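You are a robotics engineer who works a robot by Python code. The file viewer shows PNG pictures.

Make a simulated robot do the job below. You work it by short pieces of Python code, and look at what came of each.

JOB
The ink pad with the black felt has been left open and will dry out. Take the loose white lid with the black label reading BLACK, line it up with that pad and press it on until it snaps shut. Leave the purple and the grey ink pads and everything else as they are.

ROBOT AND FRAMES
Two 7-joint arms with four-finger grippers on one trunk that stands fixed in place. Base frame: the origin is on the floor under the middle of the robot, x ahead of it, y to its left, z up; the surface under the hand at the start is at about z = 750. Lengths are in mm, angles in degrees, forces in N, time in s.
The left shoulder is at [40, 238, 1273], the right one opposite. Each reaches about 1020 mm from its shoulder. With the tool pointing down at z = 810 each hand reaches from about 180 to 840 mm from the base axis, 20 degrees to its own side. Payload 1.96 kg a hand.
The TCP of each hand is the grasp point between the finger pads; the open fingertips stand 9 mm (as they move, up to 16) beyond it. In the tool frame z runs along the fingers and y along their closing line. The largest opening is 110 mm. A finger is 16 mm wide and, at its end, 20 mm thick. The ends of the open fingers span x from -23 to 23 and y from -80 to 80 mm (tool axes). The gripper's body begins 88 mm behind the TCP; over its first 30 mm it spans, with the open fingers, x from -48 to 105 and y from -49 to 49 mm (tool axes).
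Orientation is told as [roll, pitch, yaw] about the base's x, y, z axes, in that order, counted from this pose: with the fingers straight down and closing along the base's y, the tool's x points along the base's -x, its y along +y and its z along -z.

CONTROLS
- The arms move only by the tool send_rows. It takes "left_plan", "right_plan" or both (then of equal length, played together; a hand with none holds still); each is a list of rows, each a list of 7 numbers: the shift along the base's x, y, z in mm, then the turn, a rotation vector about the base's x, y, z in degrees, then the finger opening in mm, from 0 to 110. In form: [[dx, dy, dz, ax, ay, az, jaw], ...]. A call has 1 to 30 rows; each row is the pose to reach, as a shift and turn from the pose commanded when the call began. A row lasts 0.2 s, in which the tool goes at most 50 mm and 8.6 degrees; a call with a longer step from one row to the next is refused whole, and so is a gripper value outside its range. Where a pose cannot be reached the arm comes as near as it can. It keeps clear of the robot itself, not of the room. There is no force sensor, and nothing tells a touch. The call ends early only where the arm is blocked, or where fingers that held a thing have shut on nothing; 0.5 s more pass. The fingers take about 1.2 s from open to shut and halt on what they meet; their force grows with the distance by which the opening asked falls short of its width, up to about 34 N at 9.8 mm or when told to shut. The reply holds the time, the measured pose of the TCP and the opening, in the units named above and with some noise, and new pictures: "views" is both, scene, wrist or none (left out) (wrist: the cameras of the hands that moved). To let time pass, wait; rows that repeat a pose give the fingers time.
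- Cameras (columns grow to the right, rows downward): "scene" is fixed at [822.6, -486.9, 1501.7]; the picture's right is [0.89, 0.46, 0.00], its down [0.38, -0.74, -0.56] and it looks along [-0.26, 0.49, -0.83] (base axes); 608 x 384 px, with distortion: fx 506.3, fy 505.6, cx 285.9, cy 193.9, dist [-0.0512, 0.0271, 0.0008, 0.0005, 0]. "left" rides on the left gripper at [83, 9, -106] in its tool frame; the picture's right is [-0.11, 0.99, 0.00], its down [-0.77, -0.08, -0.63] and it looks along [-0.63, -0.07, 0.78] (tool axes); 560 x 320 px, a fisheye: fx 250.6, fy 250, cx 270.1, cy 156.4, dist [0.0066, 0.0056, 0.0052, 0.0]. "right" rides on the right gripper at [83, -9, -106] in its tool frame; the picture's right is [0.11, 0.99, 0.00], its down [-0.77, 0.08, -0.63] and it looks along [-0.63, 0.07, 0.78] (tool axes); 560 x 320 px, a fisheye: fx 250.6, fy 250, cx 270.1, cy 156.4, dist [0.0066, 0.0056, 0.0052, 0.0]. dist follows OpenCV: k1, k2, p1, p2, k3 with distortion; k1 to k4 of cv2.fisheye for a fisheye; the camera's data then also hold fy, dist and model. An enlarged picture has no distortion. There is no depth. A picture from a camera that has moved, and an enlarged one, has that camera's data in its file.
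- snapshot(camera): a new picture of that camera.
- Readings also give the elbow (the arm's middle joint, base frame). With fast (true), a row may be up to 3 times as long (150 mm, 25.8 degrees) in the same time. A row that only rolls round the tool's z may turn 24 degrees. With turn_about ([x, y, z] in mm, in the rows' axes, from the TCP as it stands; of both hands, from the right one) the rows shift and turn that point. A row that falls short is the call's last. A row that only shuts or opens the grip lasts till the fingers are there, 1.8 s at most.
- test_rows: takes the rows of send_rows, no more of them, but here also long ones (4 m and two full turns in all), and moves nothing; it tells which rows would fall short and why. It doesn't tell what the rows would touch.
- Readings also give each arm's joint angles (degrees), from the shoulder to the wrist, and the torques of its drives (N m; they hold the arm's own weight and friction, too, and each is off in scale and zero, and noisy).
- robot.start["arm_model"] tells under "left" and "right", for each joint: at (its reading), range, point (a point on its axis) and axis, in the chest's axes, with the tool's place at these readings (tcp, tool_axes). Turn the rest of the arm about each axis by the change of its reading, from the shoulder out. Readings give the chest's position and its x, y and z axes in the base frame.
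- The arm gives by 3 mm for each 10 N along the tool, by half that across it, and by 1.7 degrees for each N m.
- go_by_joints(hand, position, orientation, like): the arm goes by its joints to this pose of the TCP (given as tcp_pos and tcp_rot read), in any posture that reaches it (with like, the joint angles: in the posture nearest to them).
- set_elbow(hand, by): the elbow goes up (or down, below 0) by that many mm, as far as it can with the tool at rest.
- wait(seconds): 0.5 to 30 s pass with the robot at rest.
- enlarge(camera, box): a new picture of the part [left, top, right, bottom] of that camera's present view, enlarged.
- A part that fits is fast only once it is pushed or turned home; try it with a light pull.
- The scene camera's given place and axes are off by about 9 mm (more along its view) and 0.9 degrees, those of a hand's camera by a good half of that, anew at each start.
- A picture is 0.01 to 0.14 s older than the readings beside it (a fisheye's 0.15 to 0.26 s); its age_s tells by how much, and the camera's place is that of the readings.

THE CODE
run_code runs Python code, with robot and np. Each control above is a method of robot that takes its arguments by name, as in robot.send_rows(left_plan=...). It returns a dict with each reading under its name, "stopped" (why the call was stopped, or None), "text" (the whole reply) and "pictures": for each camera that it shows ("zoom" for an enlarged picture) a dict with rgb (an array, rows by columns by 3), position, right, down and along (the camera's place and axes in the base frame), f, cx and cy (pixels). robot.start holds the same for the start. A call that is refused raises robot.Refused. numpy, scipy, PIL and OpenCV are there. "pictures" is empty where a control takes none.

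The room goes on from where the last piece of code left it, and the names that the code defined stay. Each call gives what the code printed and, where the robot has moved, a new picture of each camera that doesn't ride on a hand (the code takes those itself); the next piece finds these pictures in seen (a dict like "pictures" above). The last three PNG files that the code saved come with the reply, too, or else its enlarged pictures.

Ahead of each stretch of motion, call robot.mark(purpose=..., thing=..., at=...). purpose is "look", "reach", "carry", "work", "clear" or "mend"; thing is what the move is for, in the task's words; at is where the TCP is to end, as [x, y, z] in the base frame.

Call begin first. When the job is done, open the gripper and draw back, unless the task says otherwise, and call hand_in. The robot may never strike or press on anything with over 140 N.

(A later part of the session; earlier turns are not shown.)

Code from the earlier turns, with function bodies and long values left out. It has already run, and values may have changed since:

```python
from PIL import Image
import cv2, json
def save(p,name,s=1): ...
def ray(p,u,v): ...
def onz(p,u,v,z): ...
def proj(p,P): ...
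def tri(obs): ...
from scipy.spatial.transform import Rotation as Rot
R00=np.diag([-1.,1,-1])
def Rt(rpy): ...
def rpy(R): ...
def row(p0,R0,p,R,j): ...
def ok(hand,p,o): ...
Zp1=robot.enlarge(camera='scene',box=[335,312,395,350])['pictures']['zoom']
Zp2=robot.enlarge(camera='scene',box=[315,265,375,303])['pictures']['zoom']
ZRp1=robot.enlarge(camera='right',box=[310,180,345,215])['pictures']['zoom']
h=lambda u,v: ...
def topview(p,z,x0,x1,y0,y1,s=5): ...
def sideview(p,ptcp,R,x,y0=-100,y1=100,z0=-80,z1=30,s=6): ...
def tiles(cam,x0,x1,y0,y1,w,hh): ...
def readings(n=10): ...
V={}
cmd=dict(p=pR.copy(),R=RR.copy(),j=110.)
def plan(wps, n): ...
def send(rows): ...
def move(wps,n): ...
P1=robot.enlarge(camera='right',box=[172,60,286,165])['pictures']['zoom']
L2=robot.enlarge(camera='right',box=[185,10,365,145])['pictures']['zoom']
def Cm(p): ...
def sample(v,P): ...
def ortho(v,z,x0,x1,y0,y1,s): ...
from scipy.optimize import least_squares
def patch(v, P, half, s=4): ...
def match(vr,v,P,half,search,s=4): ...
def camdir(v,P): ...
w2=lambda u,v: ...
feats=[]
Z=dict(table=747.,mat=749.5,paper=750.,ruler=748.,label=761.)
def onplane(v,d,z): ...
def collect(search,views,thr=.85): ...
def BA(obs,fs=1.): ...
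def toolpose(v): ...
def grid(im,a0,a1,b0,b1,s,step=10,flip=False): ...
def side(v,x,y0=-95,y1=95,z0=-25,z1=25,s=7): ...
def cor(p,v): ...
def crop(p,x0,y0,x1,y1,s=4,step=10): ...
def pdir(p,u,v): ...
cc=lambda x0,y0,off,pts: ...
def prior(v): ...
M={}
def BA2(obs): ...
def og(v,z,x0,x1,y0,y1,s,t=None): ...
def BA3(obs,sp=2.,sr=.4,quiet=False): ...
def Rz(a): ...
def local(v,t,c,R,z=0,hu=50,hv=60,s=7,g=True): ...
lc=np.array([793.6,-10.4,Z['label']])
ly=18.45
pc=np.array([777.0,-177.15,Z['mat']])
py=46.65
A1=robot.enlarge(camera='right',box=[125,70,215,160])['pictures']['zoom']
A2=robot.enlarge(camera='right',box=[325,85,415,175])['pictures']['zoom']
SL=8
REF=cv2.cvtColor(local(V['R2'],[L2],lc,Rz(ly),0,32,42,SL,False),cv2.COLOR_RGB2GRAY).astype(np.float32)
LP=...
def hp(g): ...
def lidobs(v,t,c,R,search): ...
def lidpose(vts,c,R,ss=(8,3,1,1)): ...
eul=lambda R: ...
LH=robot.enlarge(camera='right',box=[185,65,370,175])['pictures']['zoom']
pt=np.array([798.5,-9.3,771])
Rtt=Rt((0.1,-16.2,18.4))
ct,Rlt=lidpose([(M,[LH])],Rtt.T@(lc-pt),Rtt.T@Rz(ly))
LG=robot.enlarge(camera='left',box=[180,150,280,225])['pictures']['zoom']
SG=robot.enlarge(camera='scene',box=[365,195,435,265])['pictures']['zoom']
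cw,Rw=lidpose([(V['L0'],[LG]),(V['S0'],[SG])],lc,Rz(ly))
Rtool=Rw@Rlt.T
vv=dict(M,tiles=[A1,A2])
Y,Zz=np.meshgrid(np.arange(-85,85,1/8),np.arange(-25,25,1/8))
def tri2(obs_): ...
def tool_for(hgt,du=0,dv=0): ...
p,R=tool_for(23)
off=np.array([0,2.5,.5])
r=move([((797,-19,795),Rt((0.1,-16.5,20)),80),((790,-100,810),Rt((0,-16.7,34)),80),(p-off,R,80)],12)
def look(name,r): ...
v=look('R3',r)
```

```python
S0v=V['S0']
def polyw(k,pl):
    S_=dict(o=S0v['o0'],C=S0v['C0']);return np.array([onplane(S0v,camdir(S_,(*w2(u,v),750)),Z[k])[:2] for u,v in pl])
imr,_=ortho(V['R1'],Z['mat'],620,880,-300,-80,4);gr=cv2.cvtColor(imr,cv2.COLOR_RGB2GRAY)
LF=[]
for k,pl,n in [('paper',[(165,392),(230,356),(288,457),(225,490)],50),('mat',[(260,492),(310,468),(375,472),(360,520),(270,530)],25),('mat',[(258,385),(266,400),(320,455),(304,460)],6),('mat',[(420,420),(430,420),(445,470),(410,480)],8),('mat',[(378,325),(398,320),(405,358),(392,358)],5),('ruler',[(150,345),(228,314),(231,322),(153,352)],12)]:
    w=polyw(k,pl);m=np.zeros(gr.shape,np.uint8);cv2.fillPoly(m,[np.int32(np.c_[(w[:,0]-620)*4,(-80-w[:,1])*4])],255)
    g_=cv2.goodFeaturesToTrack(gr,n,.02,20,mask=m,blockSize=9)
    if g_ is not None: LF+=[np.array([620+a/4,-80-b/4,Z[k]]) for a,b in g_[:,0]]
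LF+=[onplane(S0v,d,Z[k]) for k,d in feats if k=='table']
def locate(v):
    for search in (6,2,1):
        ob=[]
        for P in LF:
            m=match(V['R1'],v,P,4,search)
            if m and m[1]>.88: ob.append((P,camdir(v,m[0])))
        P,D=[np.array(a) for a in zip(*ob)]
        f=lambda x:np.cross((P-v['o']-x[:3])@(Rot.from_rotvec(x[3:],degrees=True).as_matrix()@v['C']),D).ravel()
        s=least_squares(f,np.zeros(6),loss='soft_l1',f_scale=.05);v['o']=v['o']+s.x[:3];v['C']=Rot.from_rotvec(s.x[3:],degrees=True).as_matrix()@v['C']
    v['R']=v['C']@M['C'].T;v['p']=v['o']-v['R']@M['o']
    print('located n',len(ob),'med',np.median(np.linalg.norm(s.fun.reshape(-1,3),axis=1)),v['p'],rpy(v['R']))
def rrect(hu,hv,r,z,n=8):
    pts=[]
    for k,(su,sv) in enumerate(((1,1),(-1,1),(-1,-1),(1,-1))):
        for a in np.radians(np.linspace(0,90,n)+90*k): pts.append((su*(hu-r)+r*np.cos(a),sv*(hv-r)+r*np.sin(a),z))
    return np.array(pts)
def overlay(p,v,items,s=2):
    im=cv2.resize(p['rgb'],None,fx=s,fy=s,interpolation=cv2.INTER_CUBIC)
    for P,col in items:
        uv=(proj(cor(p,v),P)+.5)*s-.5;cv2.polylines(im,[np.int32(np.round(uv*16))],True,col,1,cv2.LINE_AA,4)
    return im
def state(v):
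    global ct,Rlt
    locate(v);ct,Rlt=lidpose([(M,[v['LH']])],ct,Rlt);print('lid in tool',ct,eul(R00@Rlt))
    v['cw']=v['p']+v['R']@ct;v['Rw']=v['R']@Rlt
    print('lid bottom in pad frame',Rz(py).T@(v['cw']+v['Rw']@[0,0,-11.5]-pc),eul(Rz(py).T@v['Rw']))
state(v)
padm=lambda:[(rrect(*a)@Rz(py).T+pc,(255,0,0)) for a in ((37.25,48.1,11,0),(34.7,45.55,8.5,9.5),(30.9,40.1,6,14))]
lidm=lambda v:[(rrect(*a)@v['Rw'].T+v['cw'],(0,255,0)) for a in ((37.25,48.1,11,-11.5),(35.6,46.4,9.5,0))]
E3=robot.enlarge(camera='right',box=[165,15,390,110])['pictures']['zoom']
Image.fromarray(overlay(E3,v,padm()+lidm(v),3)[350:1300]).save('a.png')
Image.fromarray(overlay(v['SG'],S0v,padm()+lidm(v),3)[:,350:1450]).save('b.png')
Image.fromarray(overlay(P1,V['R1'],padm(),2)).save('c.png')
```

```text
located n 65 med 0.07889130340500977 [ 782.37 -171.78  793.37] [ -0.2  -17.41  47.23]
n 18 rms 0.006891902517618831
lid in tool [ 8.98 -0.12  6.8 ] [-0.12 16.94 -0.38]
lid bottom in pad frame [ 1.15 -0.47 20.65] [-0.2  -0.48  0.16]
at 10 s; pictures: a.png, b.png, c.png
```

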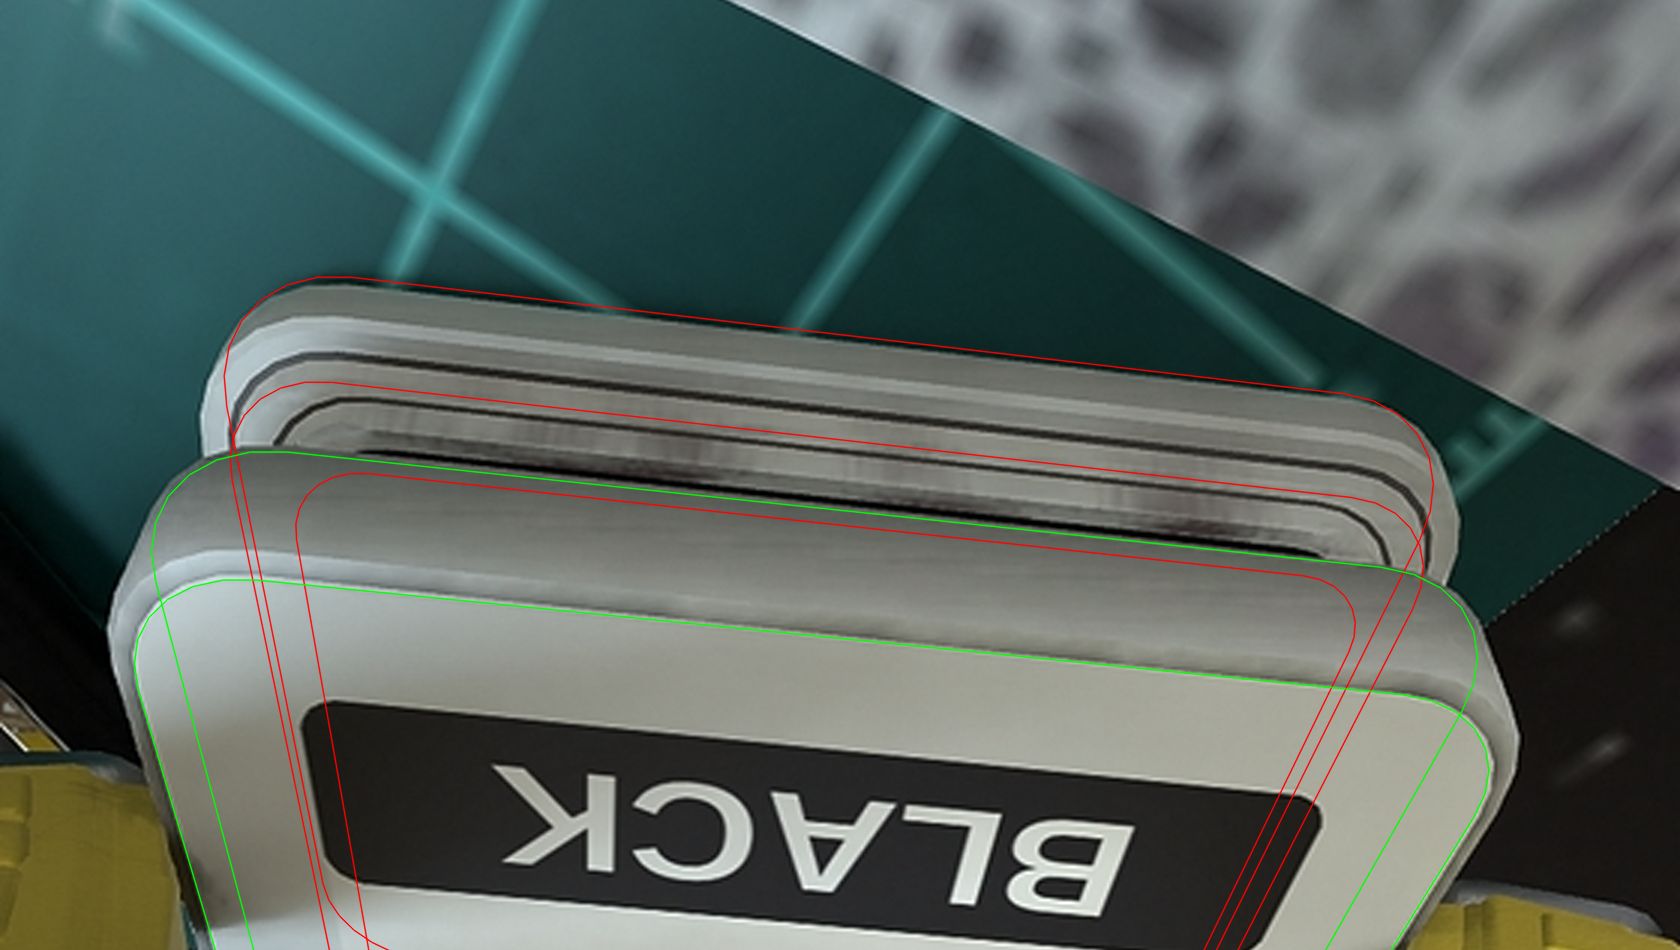

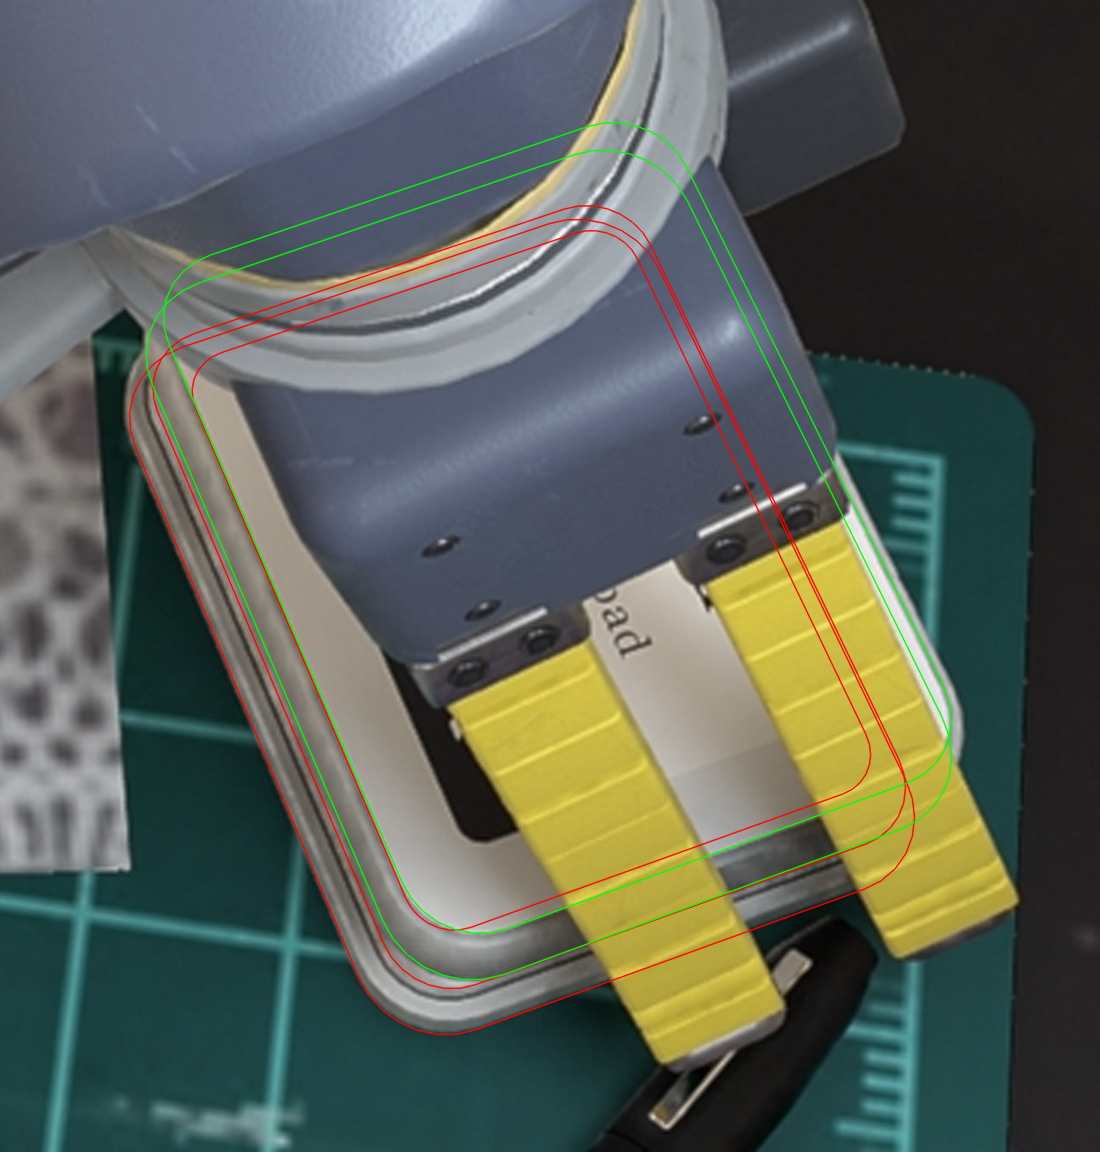

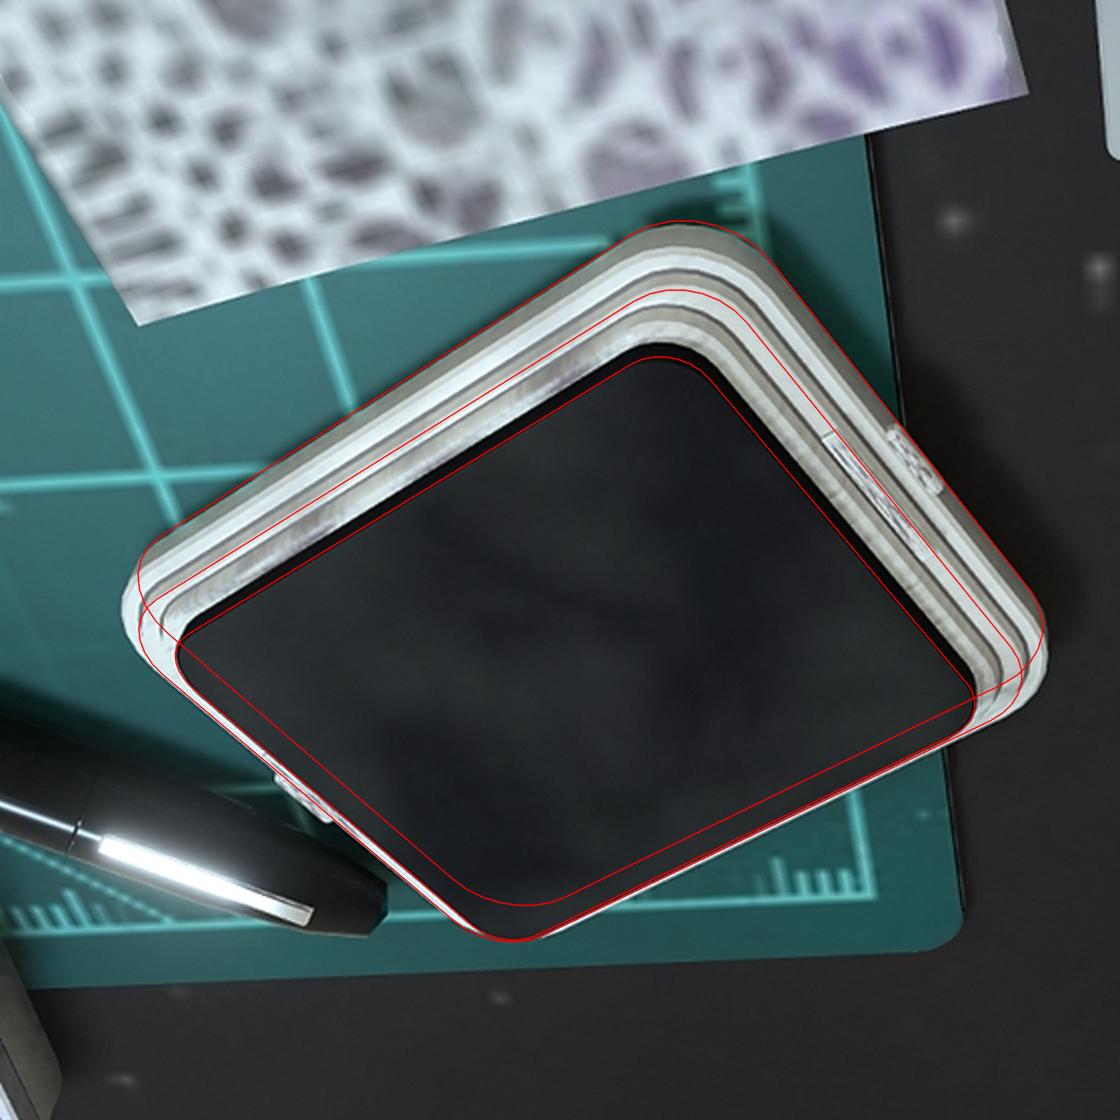

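```python
def lid_to(v,uvw,e,n,j=None):
    Rw=Rz(py)@Rot.from_euler('xyz',e,degrees=True).as_matrix();cw=pc+Rz(py)@np.array(uvw,float)+Rw@[0,0,11.5]
    R=Rw@Rlt.T;p=cw-R@ct
    return move([(cmd['p']+p-v['p'],R@v['R'].T@cmd['R'],cmd['j'] if j is None else j)],n)
v=look('R3b',r);state(v)
r=lid_to(v,(0,0,12.3),(-1.8,0,0),4)
v=look('R4',r);state(v)
E4=robot.enlarge(camera='right',box=[165,15,390,110])['pictures']['zoom']
Image.fromarray(overlay(E4,v,[],3)[350:1300]).save('a.png')
save(robot.enlarge(camera='right',box=[115,55,205,135])['pictures']['zoom'],'b.png',1.5)
save(v['SG'],'c.png',2)
```

```text
located n 65 med 0.07861379449310749 [ 782.37 -171.78  793.37] [ -0.2  -17.41  47.23]
n 18 rms 0.006896785269775078
lid in tool [ 8.98 -0.12  6.8 ] [-0.12 16.94 -0.38]
lid bottom in pad frame [ 1.15 -0.47 20.64] [-0.2  -0.47  0.16]
t 10.8 stopped None cmd [ 780.15 -174.53  786.  ] [ -1.73 -16.27  47.32] 
 meas [779.9, -173.4, 785.9] [-1.7, -16.4, 47.5] 92.3 
 q [58.8, 17.5, -62.1, 49.6, 83.8, -79.6, 0.9] tau [31.82, 2.75, 6.04, 4.09, -0.11, 0.72, -0.08]
located n 69 med 0.08584386044929922 [ 780.63 -172.54  787.08] [ -1.71 -16.86  47.65]
n 18 rms 0.006580734553655941
lid in tool [ 8.99 -0.11  6.81] [-0.13 16.94 -0.38]
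lid bottom in pad frame [-0.79 -0.24 14.42] [-1.65  0.07  0.14]
at 11 s; pictures: scene, a.png, b.png, c.png
```

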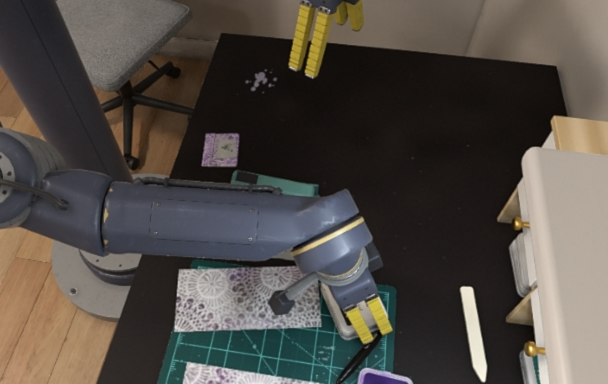

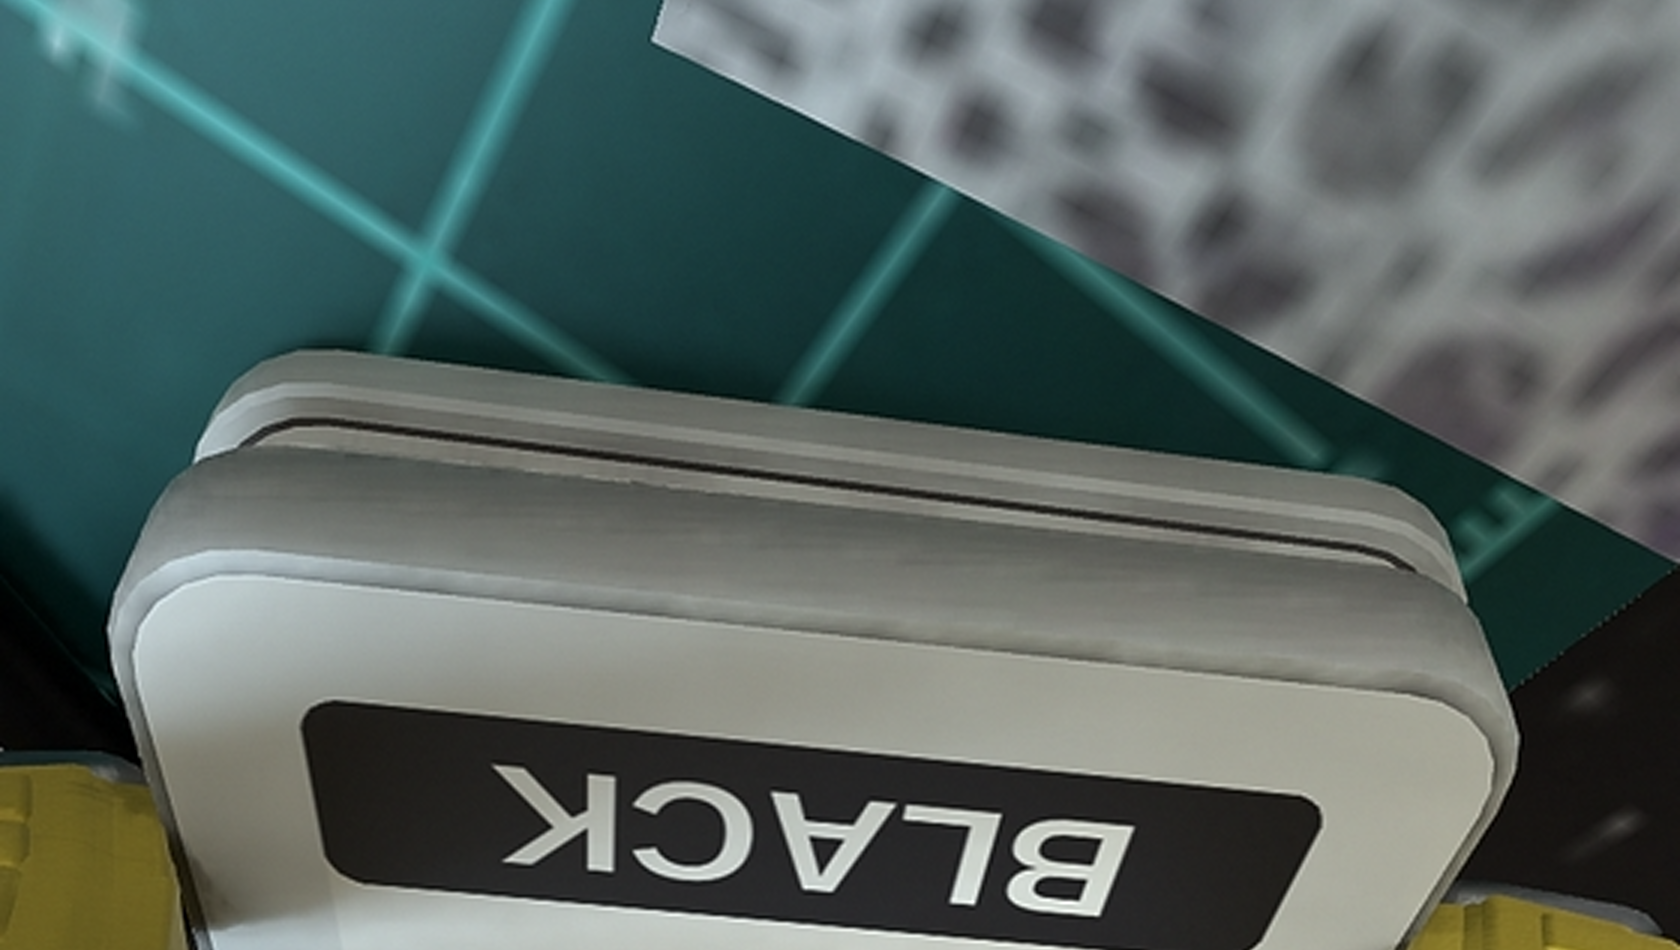

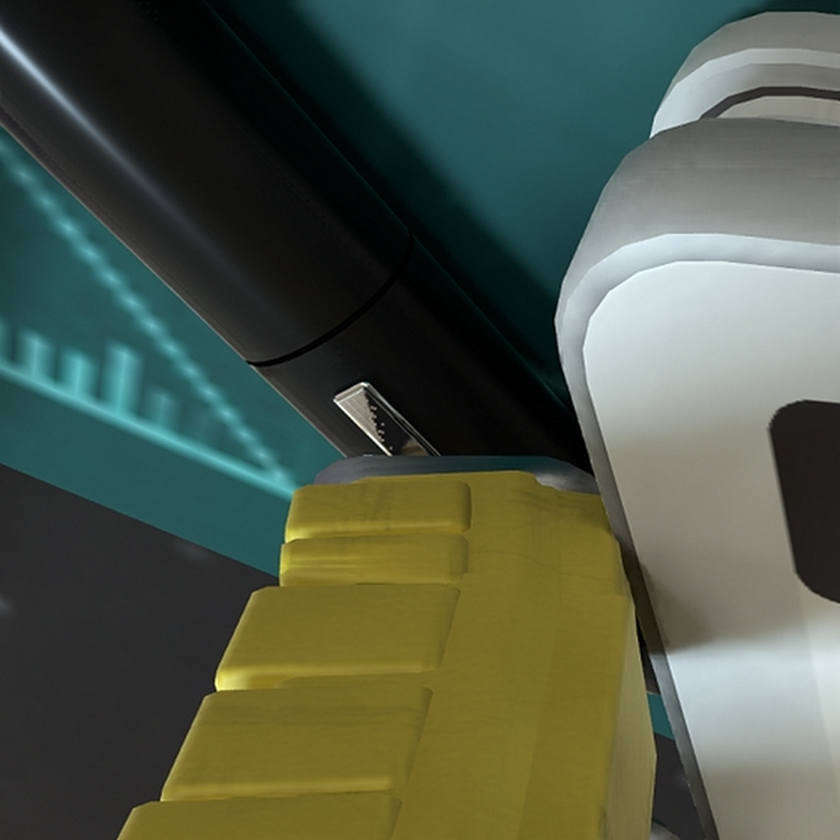

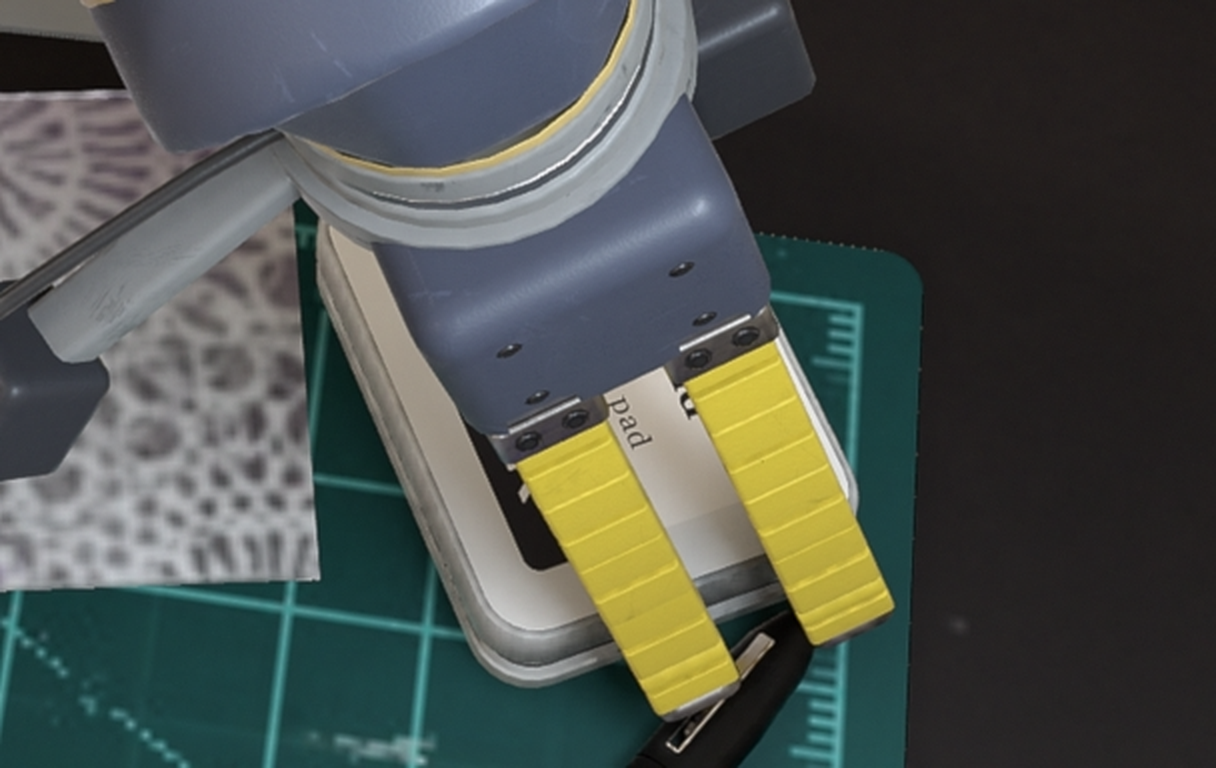

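```python
r=lid_to(v,(-0.2,0,12.0),(-1.65,0.07,0.1),2)
v=look('R5',r);state(v)
E4=robot.enlarge(camera='right',box=[165,15,390,110])['pictures']['zoom']
Image.fromarray(overlay(E4,v,[],2)[230:870]).save('a.png')
save(robot.enlarge(camera='right',box=[115,55,205,135])['pictures']['zoom'],'b.png',1.5)
```

```text
t 11.4 stopped None cmd [ 780.39 -173.94  783.58] [ -1.73 -16.27  47.28] 
 meas [779.9, -173.8, 783.9] [-1.7, -16.3, 47.4] 92.3 
 q [58.9, 17.2, -62.0, 48.8, 83.7, -79.3, 0.4] tau [31.41, 2.49, 5.76, 4.14, -0.1, 0.76, -0.08]
located n 68 med 0.06918632856934362 [ 780.61 -171.62  784.47] [ -1.79 -16.81  47.62]
n 18 rms 0.0067957652677785455
lid in tool [ 8.98 -0.12  6.82] [-0.12 16.95 -0.38]
lid bottom in pad frame [-0.15  0.38 11.81] [-1.73  0.12  0.08]
at 11 s; pictures: scene, a.png, b.png
```

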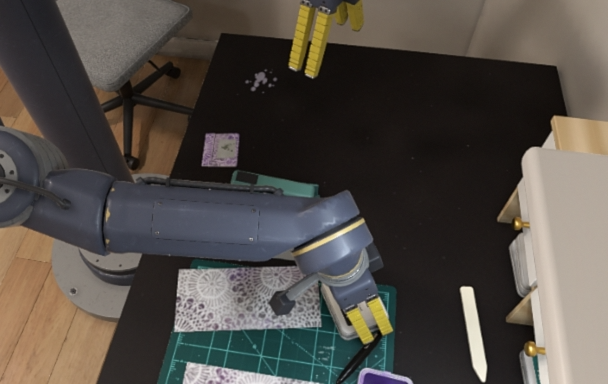

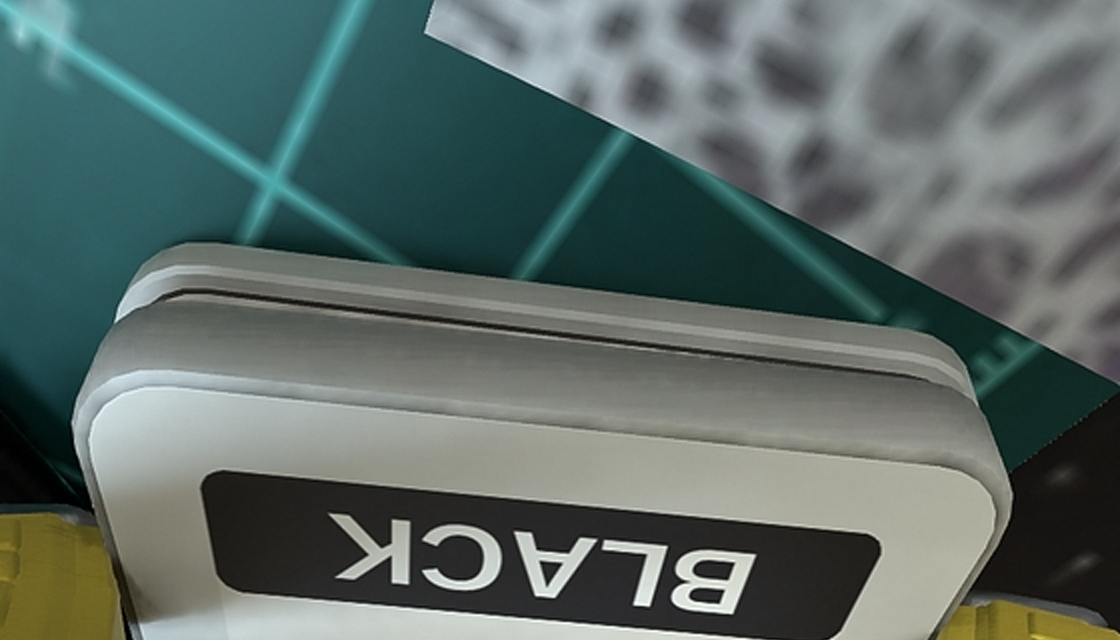

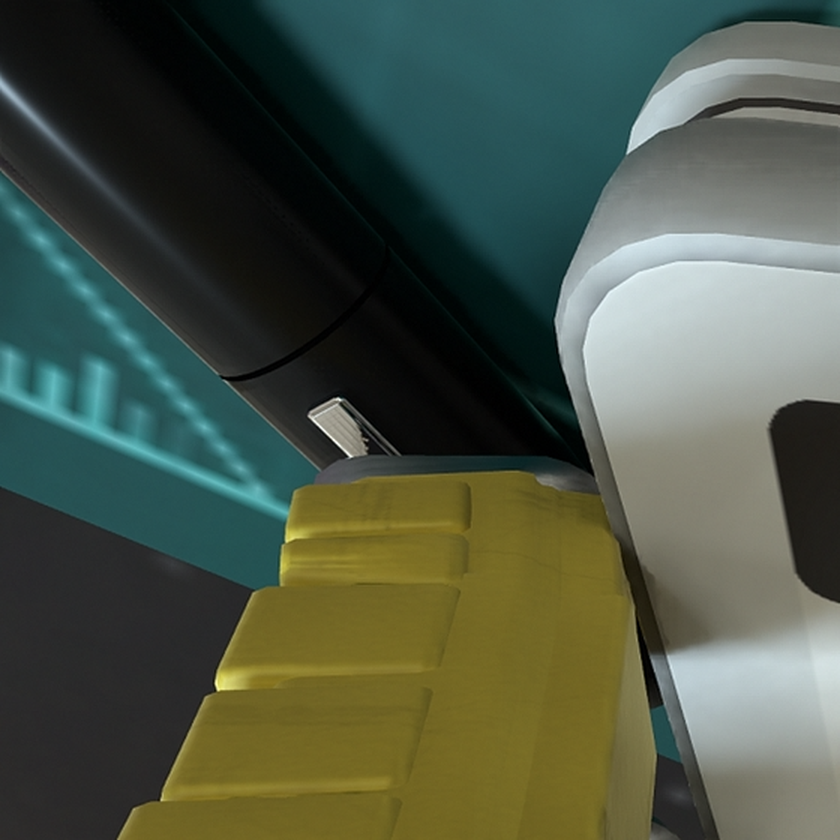

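```python
r=send([[0,0,0,0,0,0,j] for j in (90,95,100)])
v=look('R6',r);ct=ct+np.array([0.8,0,2.5]);state(v)
E4=robot.enlarge(camera='right',box=[165,15,390,110])['pictures']['zoom']
Image.fromarray(overlay(E4,v,[],2)[230:870]).save('a.png')
save(v['SG'],'c.png',2)
```

```text
t 12.6 stopped None cmd [ 780.39 -173.94  783.58] [ -1.73 -16.27  47.28] 
 meas [779.9, -174.0, 783.8] [-1.7, -16.3, 47.4] 100.6 
 q [58.8, 17.2, -62.0, 48.8, 83.7, -79.3, 0.4] tau [32.04, 2.37, 6.02, 3.77, -0.03, 0.67, -0.12]
located n 69 med 0.08163465741747683 [ 780.98 -171.27  783.32] [ -1.8  -16.86  47.61]
n 18 rms 0.0056579603044001475
lid in tool [10.07 -0.98  8.92] [ 1.71 16.75 -0.2 ]
lid bottom in pad frame [-0.01 -0.22  8.35] [ 0.05 -0.12  0.24]
at 13 s; pictures: scene, a.png, c.png
```

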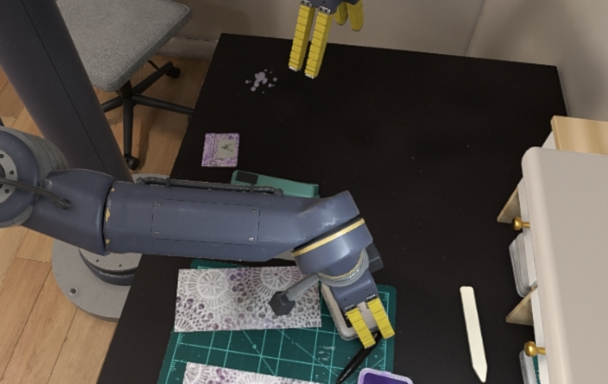

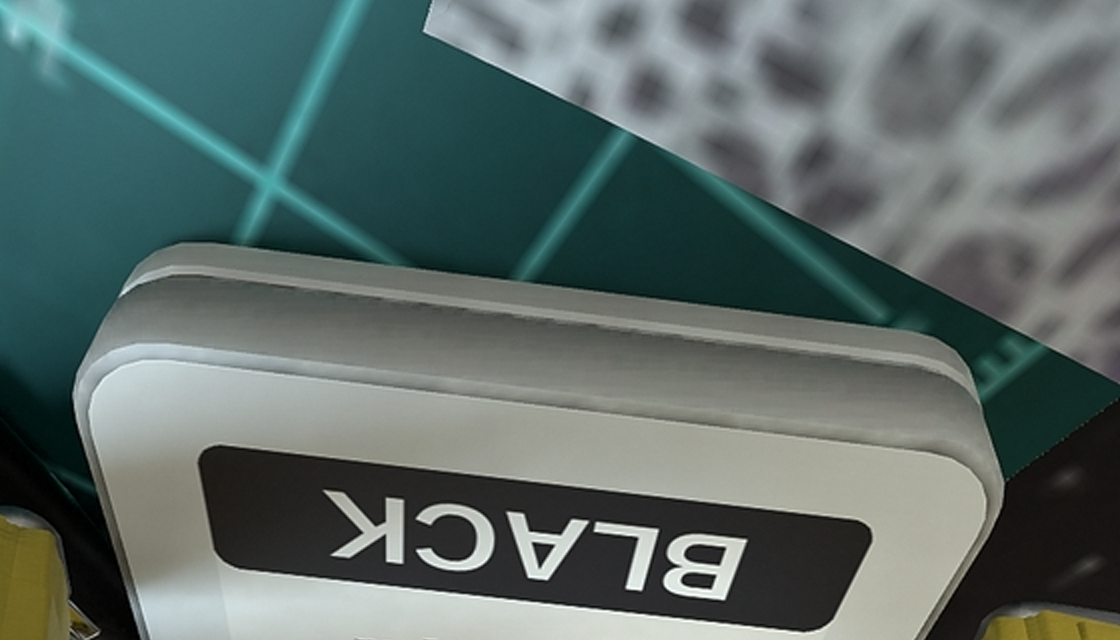

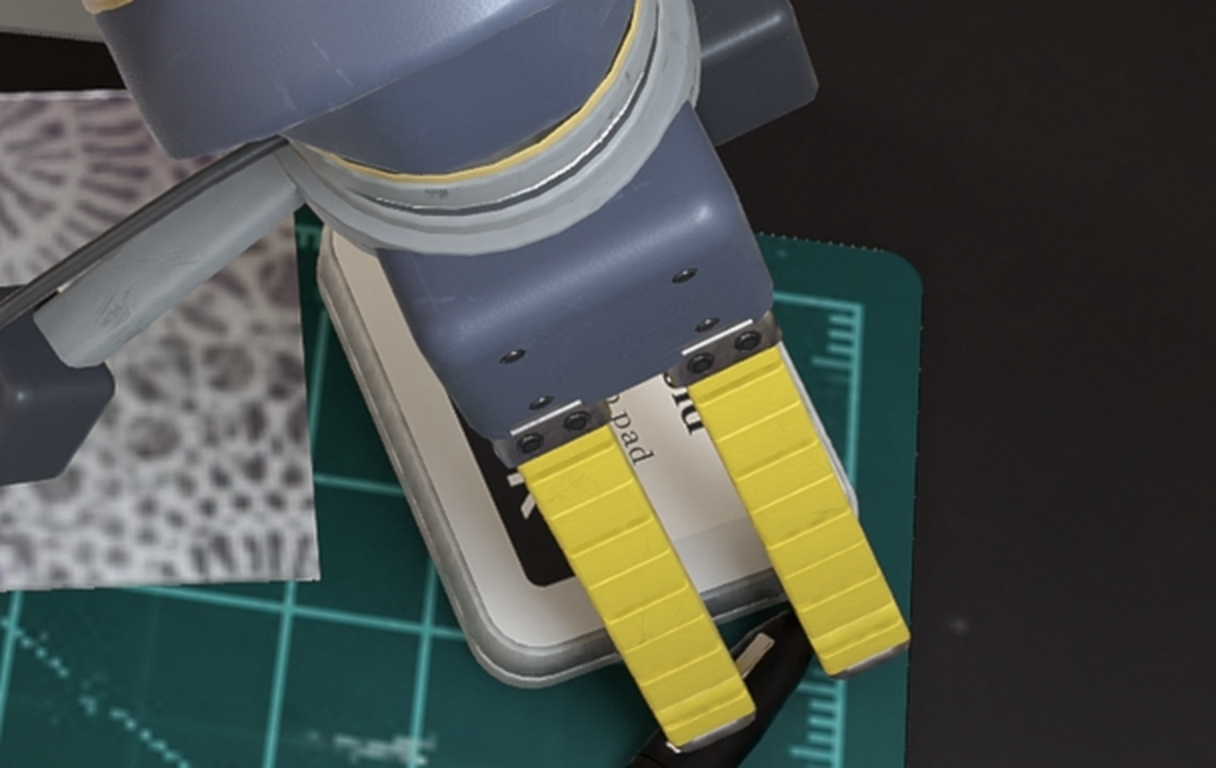

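```python
v6=v
Rp=Rt((0,0,py-90))
for x,z in ((776,770),(776,762),(774,762),(774,756),(772,756)):
    print(x,z,robot.test_rows(right_plan=[row(cmd['p'],cmd['R'],(777,-179,812),Rp,0),row(cmd['p'],cmd['R'],(x,-179.5,z),Rp,0)])['text'][:110])
robot.mark(purpose='reach',thing='top of the white lid, to press it on',at=[775,-179,792])
R_now=cmd['R'].copy()
rows=[row(cmd['p'],R_now,p,R,j) for p,R,j in [
 ((780.4,-174,789),R_now,100),((780,-174,799),R_now,100),((779.5,-175,807),Rt((-1.4,-14.5,44)),92),
 ((779,-176,811),Rt((-1.1,-12.5,37)),78),((778.5,-176.5,813),Rt((-.9,-10.5,29)),64),((778,-177,813),Rt((-.7,-8.8,21)),50),
 ((777.5,-177.5,812),Rt((-.5,-7.2,13)),37),((777,-178,811),Rt((-.4,-5.7,5)),24),((776.5,-178.5,809),Rt((-.3,-4.3,-3)),12),
 ((776,-179,807),Rt((-.2,-3.1,-11)),0),((775.5,-179.2,804),Rt((-.1,-2,-19)),0),((775,-179.5,801),Rt((0,-1.1,-27)),0),
 ((775,-179.5,798),Rt((0,-.5,-34.5)),0),((775,-179.5,795.5),Rt((0,-.1,-40.5)),0),((775,-179.5,794),Rp,0)]]
t=robot.test_rows(right_plan=rows)['text'];print(t)
if 'every row' in t:
    r=send(rows);v=look('R7',r);locate(v);save(v['full'],'a.png',2);save(v['SG'],'b.png',2)
```

```text
776 770 every row is in reach
776 762 every row is in reach
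774 762 every row is in reach
774 756 every row is in reach
772 756 every row is in reach
every row is in reach
t 16.0 stopped None cmd [ 775.  -179.5  794. ] [  0.     0.   -43.35] 
 meas [774.4, -179.4, 793.6] [0.1, -0.1, -43.2] 0.5 
 q [65.0, 6.5, -60.4, 28.5, 84.3, -95.6, 90.7] tau [33.39, -0.18, 3.32, 3.84, -0.13, 0.44, -0.19]
located n 65 med 0.12094190728108122 [ 775.69 -177.43  794.01] [ -0.02  -0.77 -42.44]
at 16 s; pictures: scene, a.png, b.png
```

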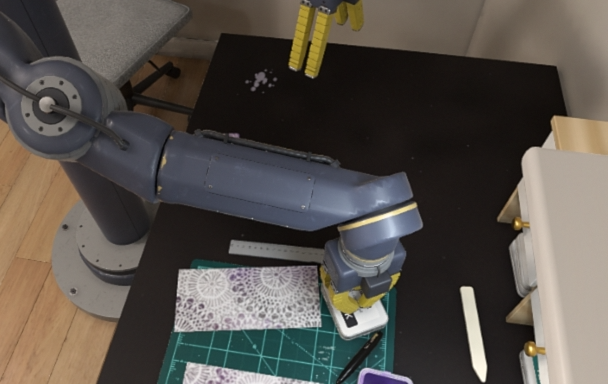

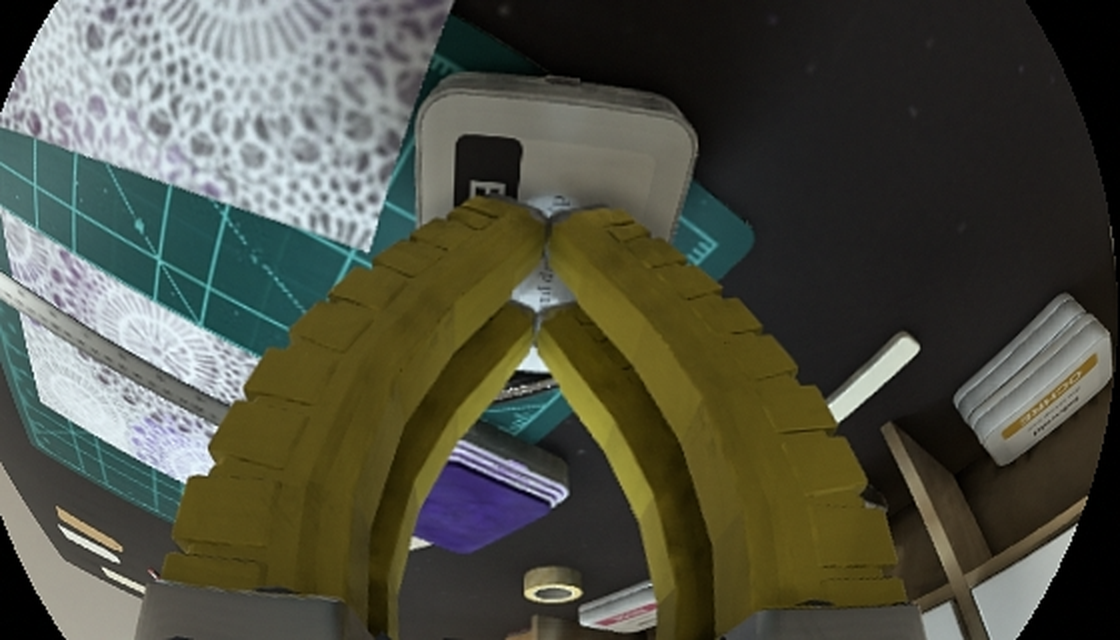

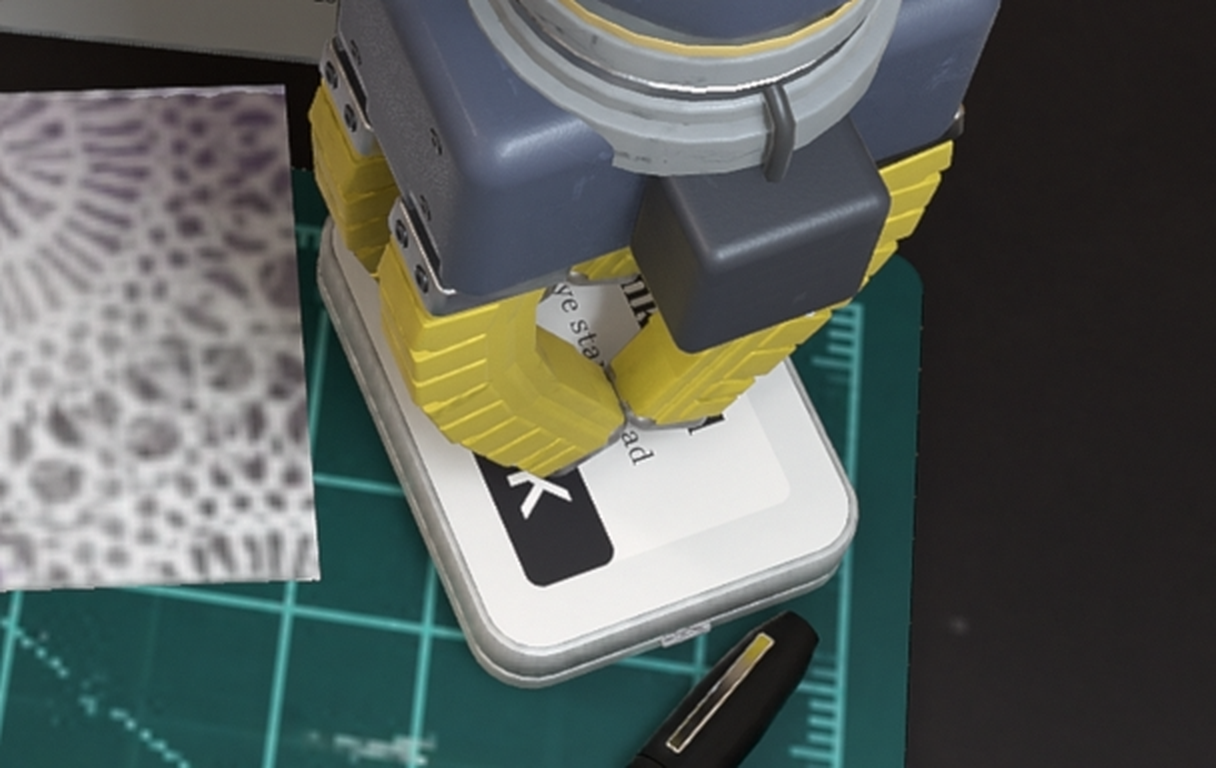

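```python
BOX=[338,310,394,345]
B0=robot.enlarge(camera='scene',box=BOX)['pictures']['zoom']
W0=robot.enlarge(camera='right',box=[195,20,360,110])['pictures']['zoom']
robot.mark(purpose='work',thing='press the white lid onto the black ink pad',at=[776,-178,782])
r=send([[0.5*min(1,-z/8),0,z,0,0,0,0] for z in (-3,-7,-10.5,-13.5,-16.5,-19.5,-22)])
B1=robot.enlarge(camera='scene',box=BOX)['pictures']['zoom']
W1=robot.enlarge(camera='right',box=[195,20,360,110])['pictures']['zoom']
Image.fromarray(np.vstack([B0['rgb'],B1['rgb']])).resize((1064,1344),Image.LANCZOS).save('a.png')
Image.fromarray(np.vstack([W0['rgb'][100:420],W1['rgb'][100:420]])).resize((1120,1280),Image.LANCZOS).save('b.png')
def lidh(B):
    # height of the lid's rim over the mat, from the label's place in the scene picture
    c=pc+np.array([0,0,19.]);R=Rz(py);ob=lidobs(S0v,[B],c,R,6)
    out=[]
    for q,o,d in ob:
        ol=R.T@(o-pc);dl=R.T@d;t=(q[1]-ol[1])/dl[1];X=ol+t*dl;out.append((X[0]-q[0],X[2]-11.5))
    return np.array(out)
print(lidh(B0),lidh(B1))
```

```text
t 17.6 stopped None cmd [ 775.5 -179.5  772. ] [  0.     0.   -43.35] 
 meas [776.5, -177.1, 781.1] [0.3, -0.2, -43.1] 0.5 
 q [65.8, 3.4, -60.2, 20.7, 82.7, -91.2, 84.9] tau [22.47, 2.83, 0.65, 0.67, -0.75, 1.28, -0.17]
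[[ 0.35  6.87]
 [-4.28 21.76]
 [-0.2   9.38]
 [ 2.33 14.51]
 [ 0.35  6.92]
 [ 0.35  7.05]] [[ 0.3  18.6 ]
 [-4.32 12.97]
 [ 1.13 15.26]
 [ 1.4   4.12]
 [ 1.41  4.19]]
at 18 s; pictures: scene, a.png, b.png
```

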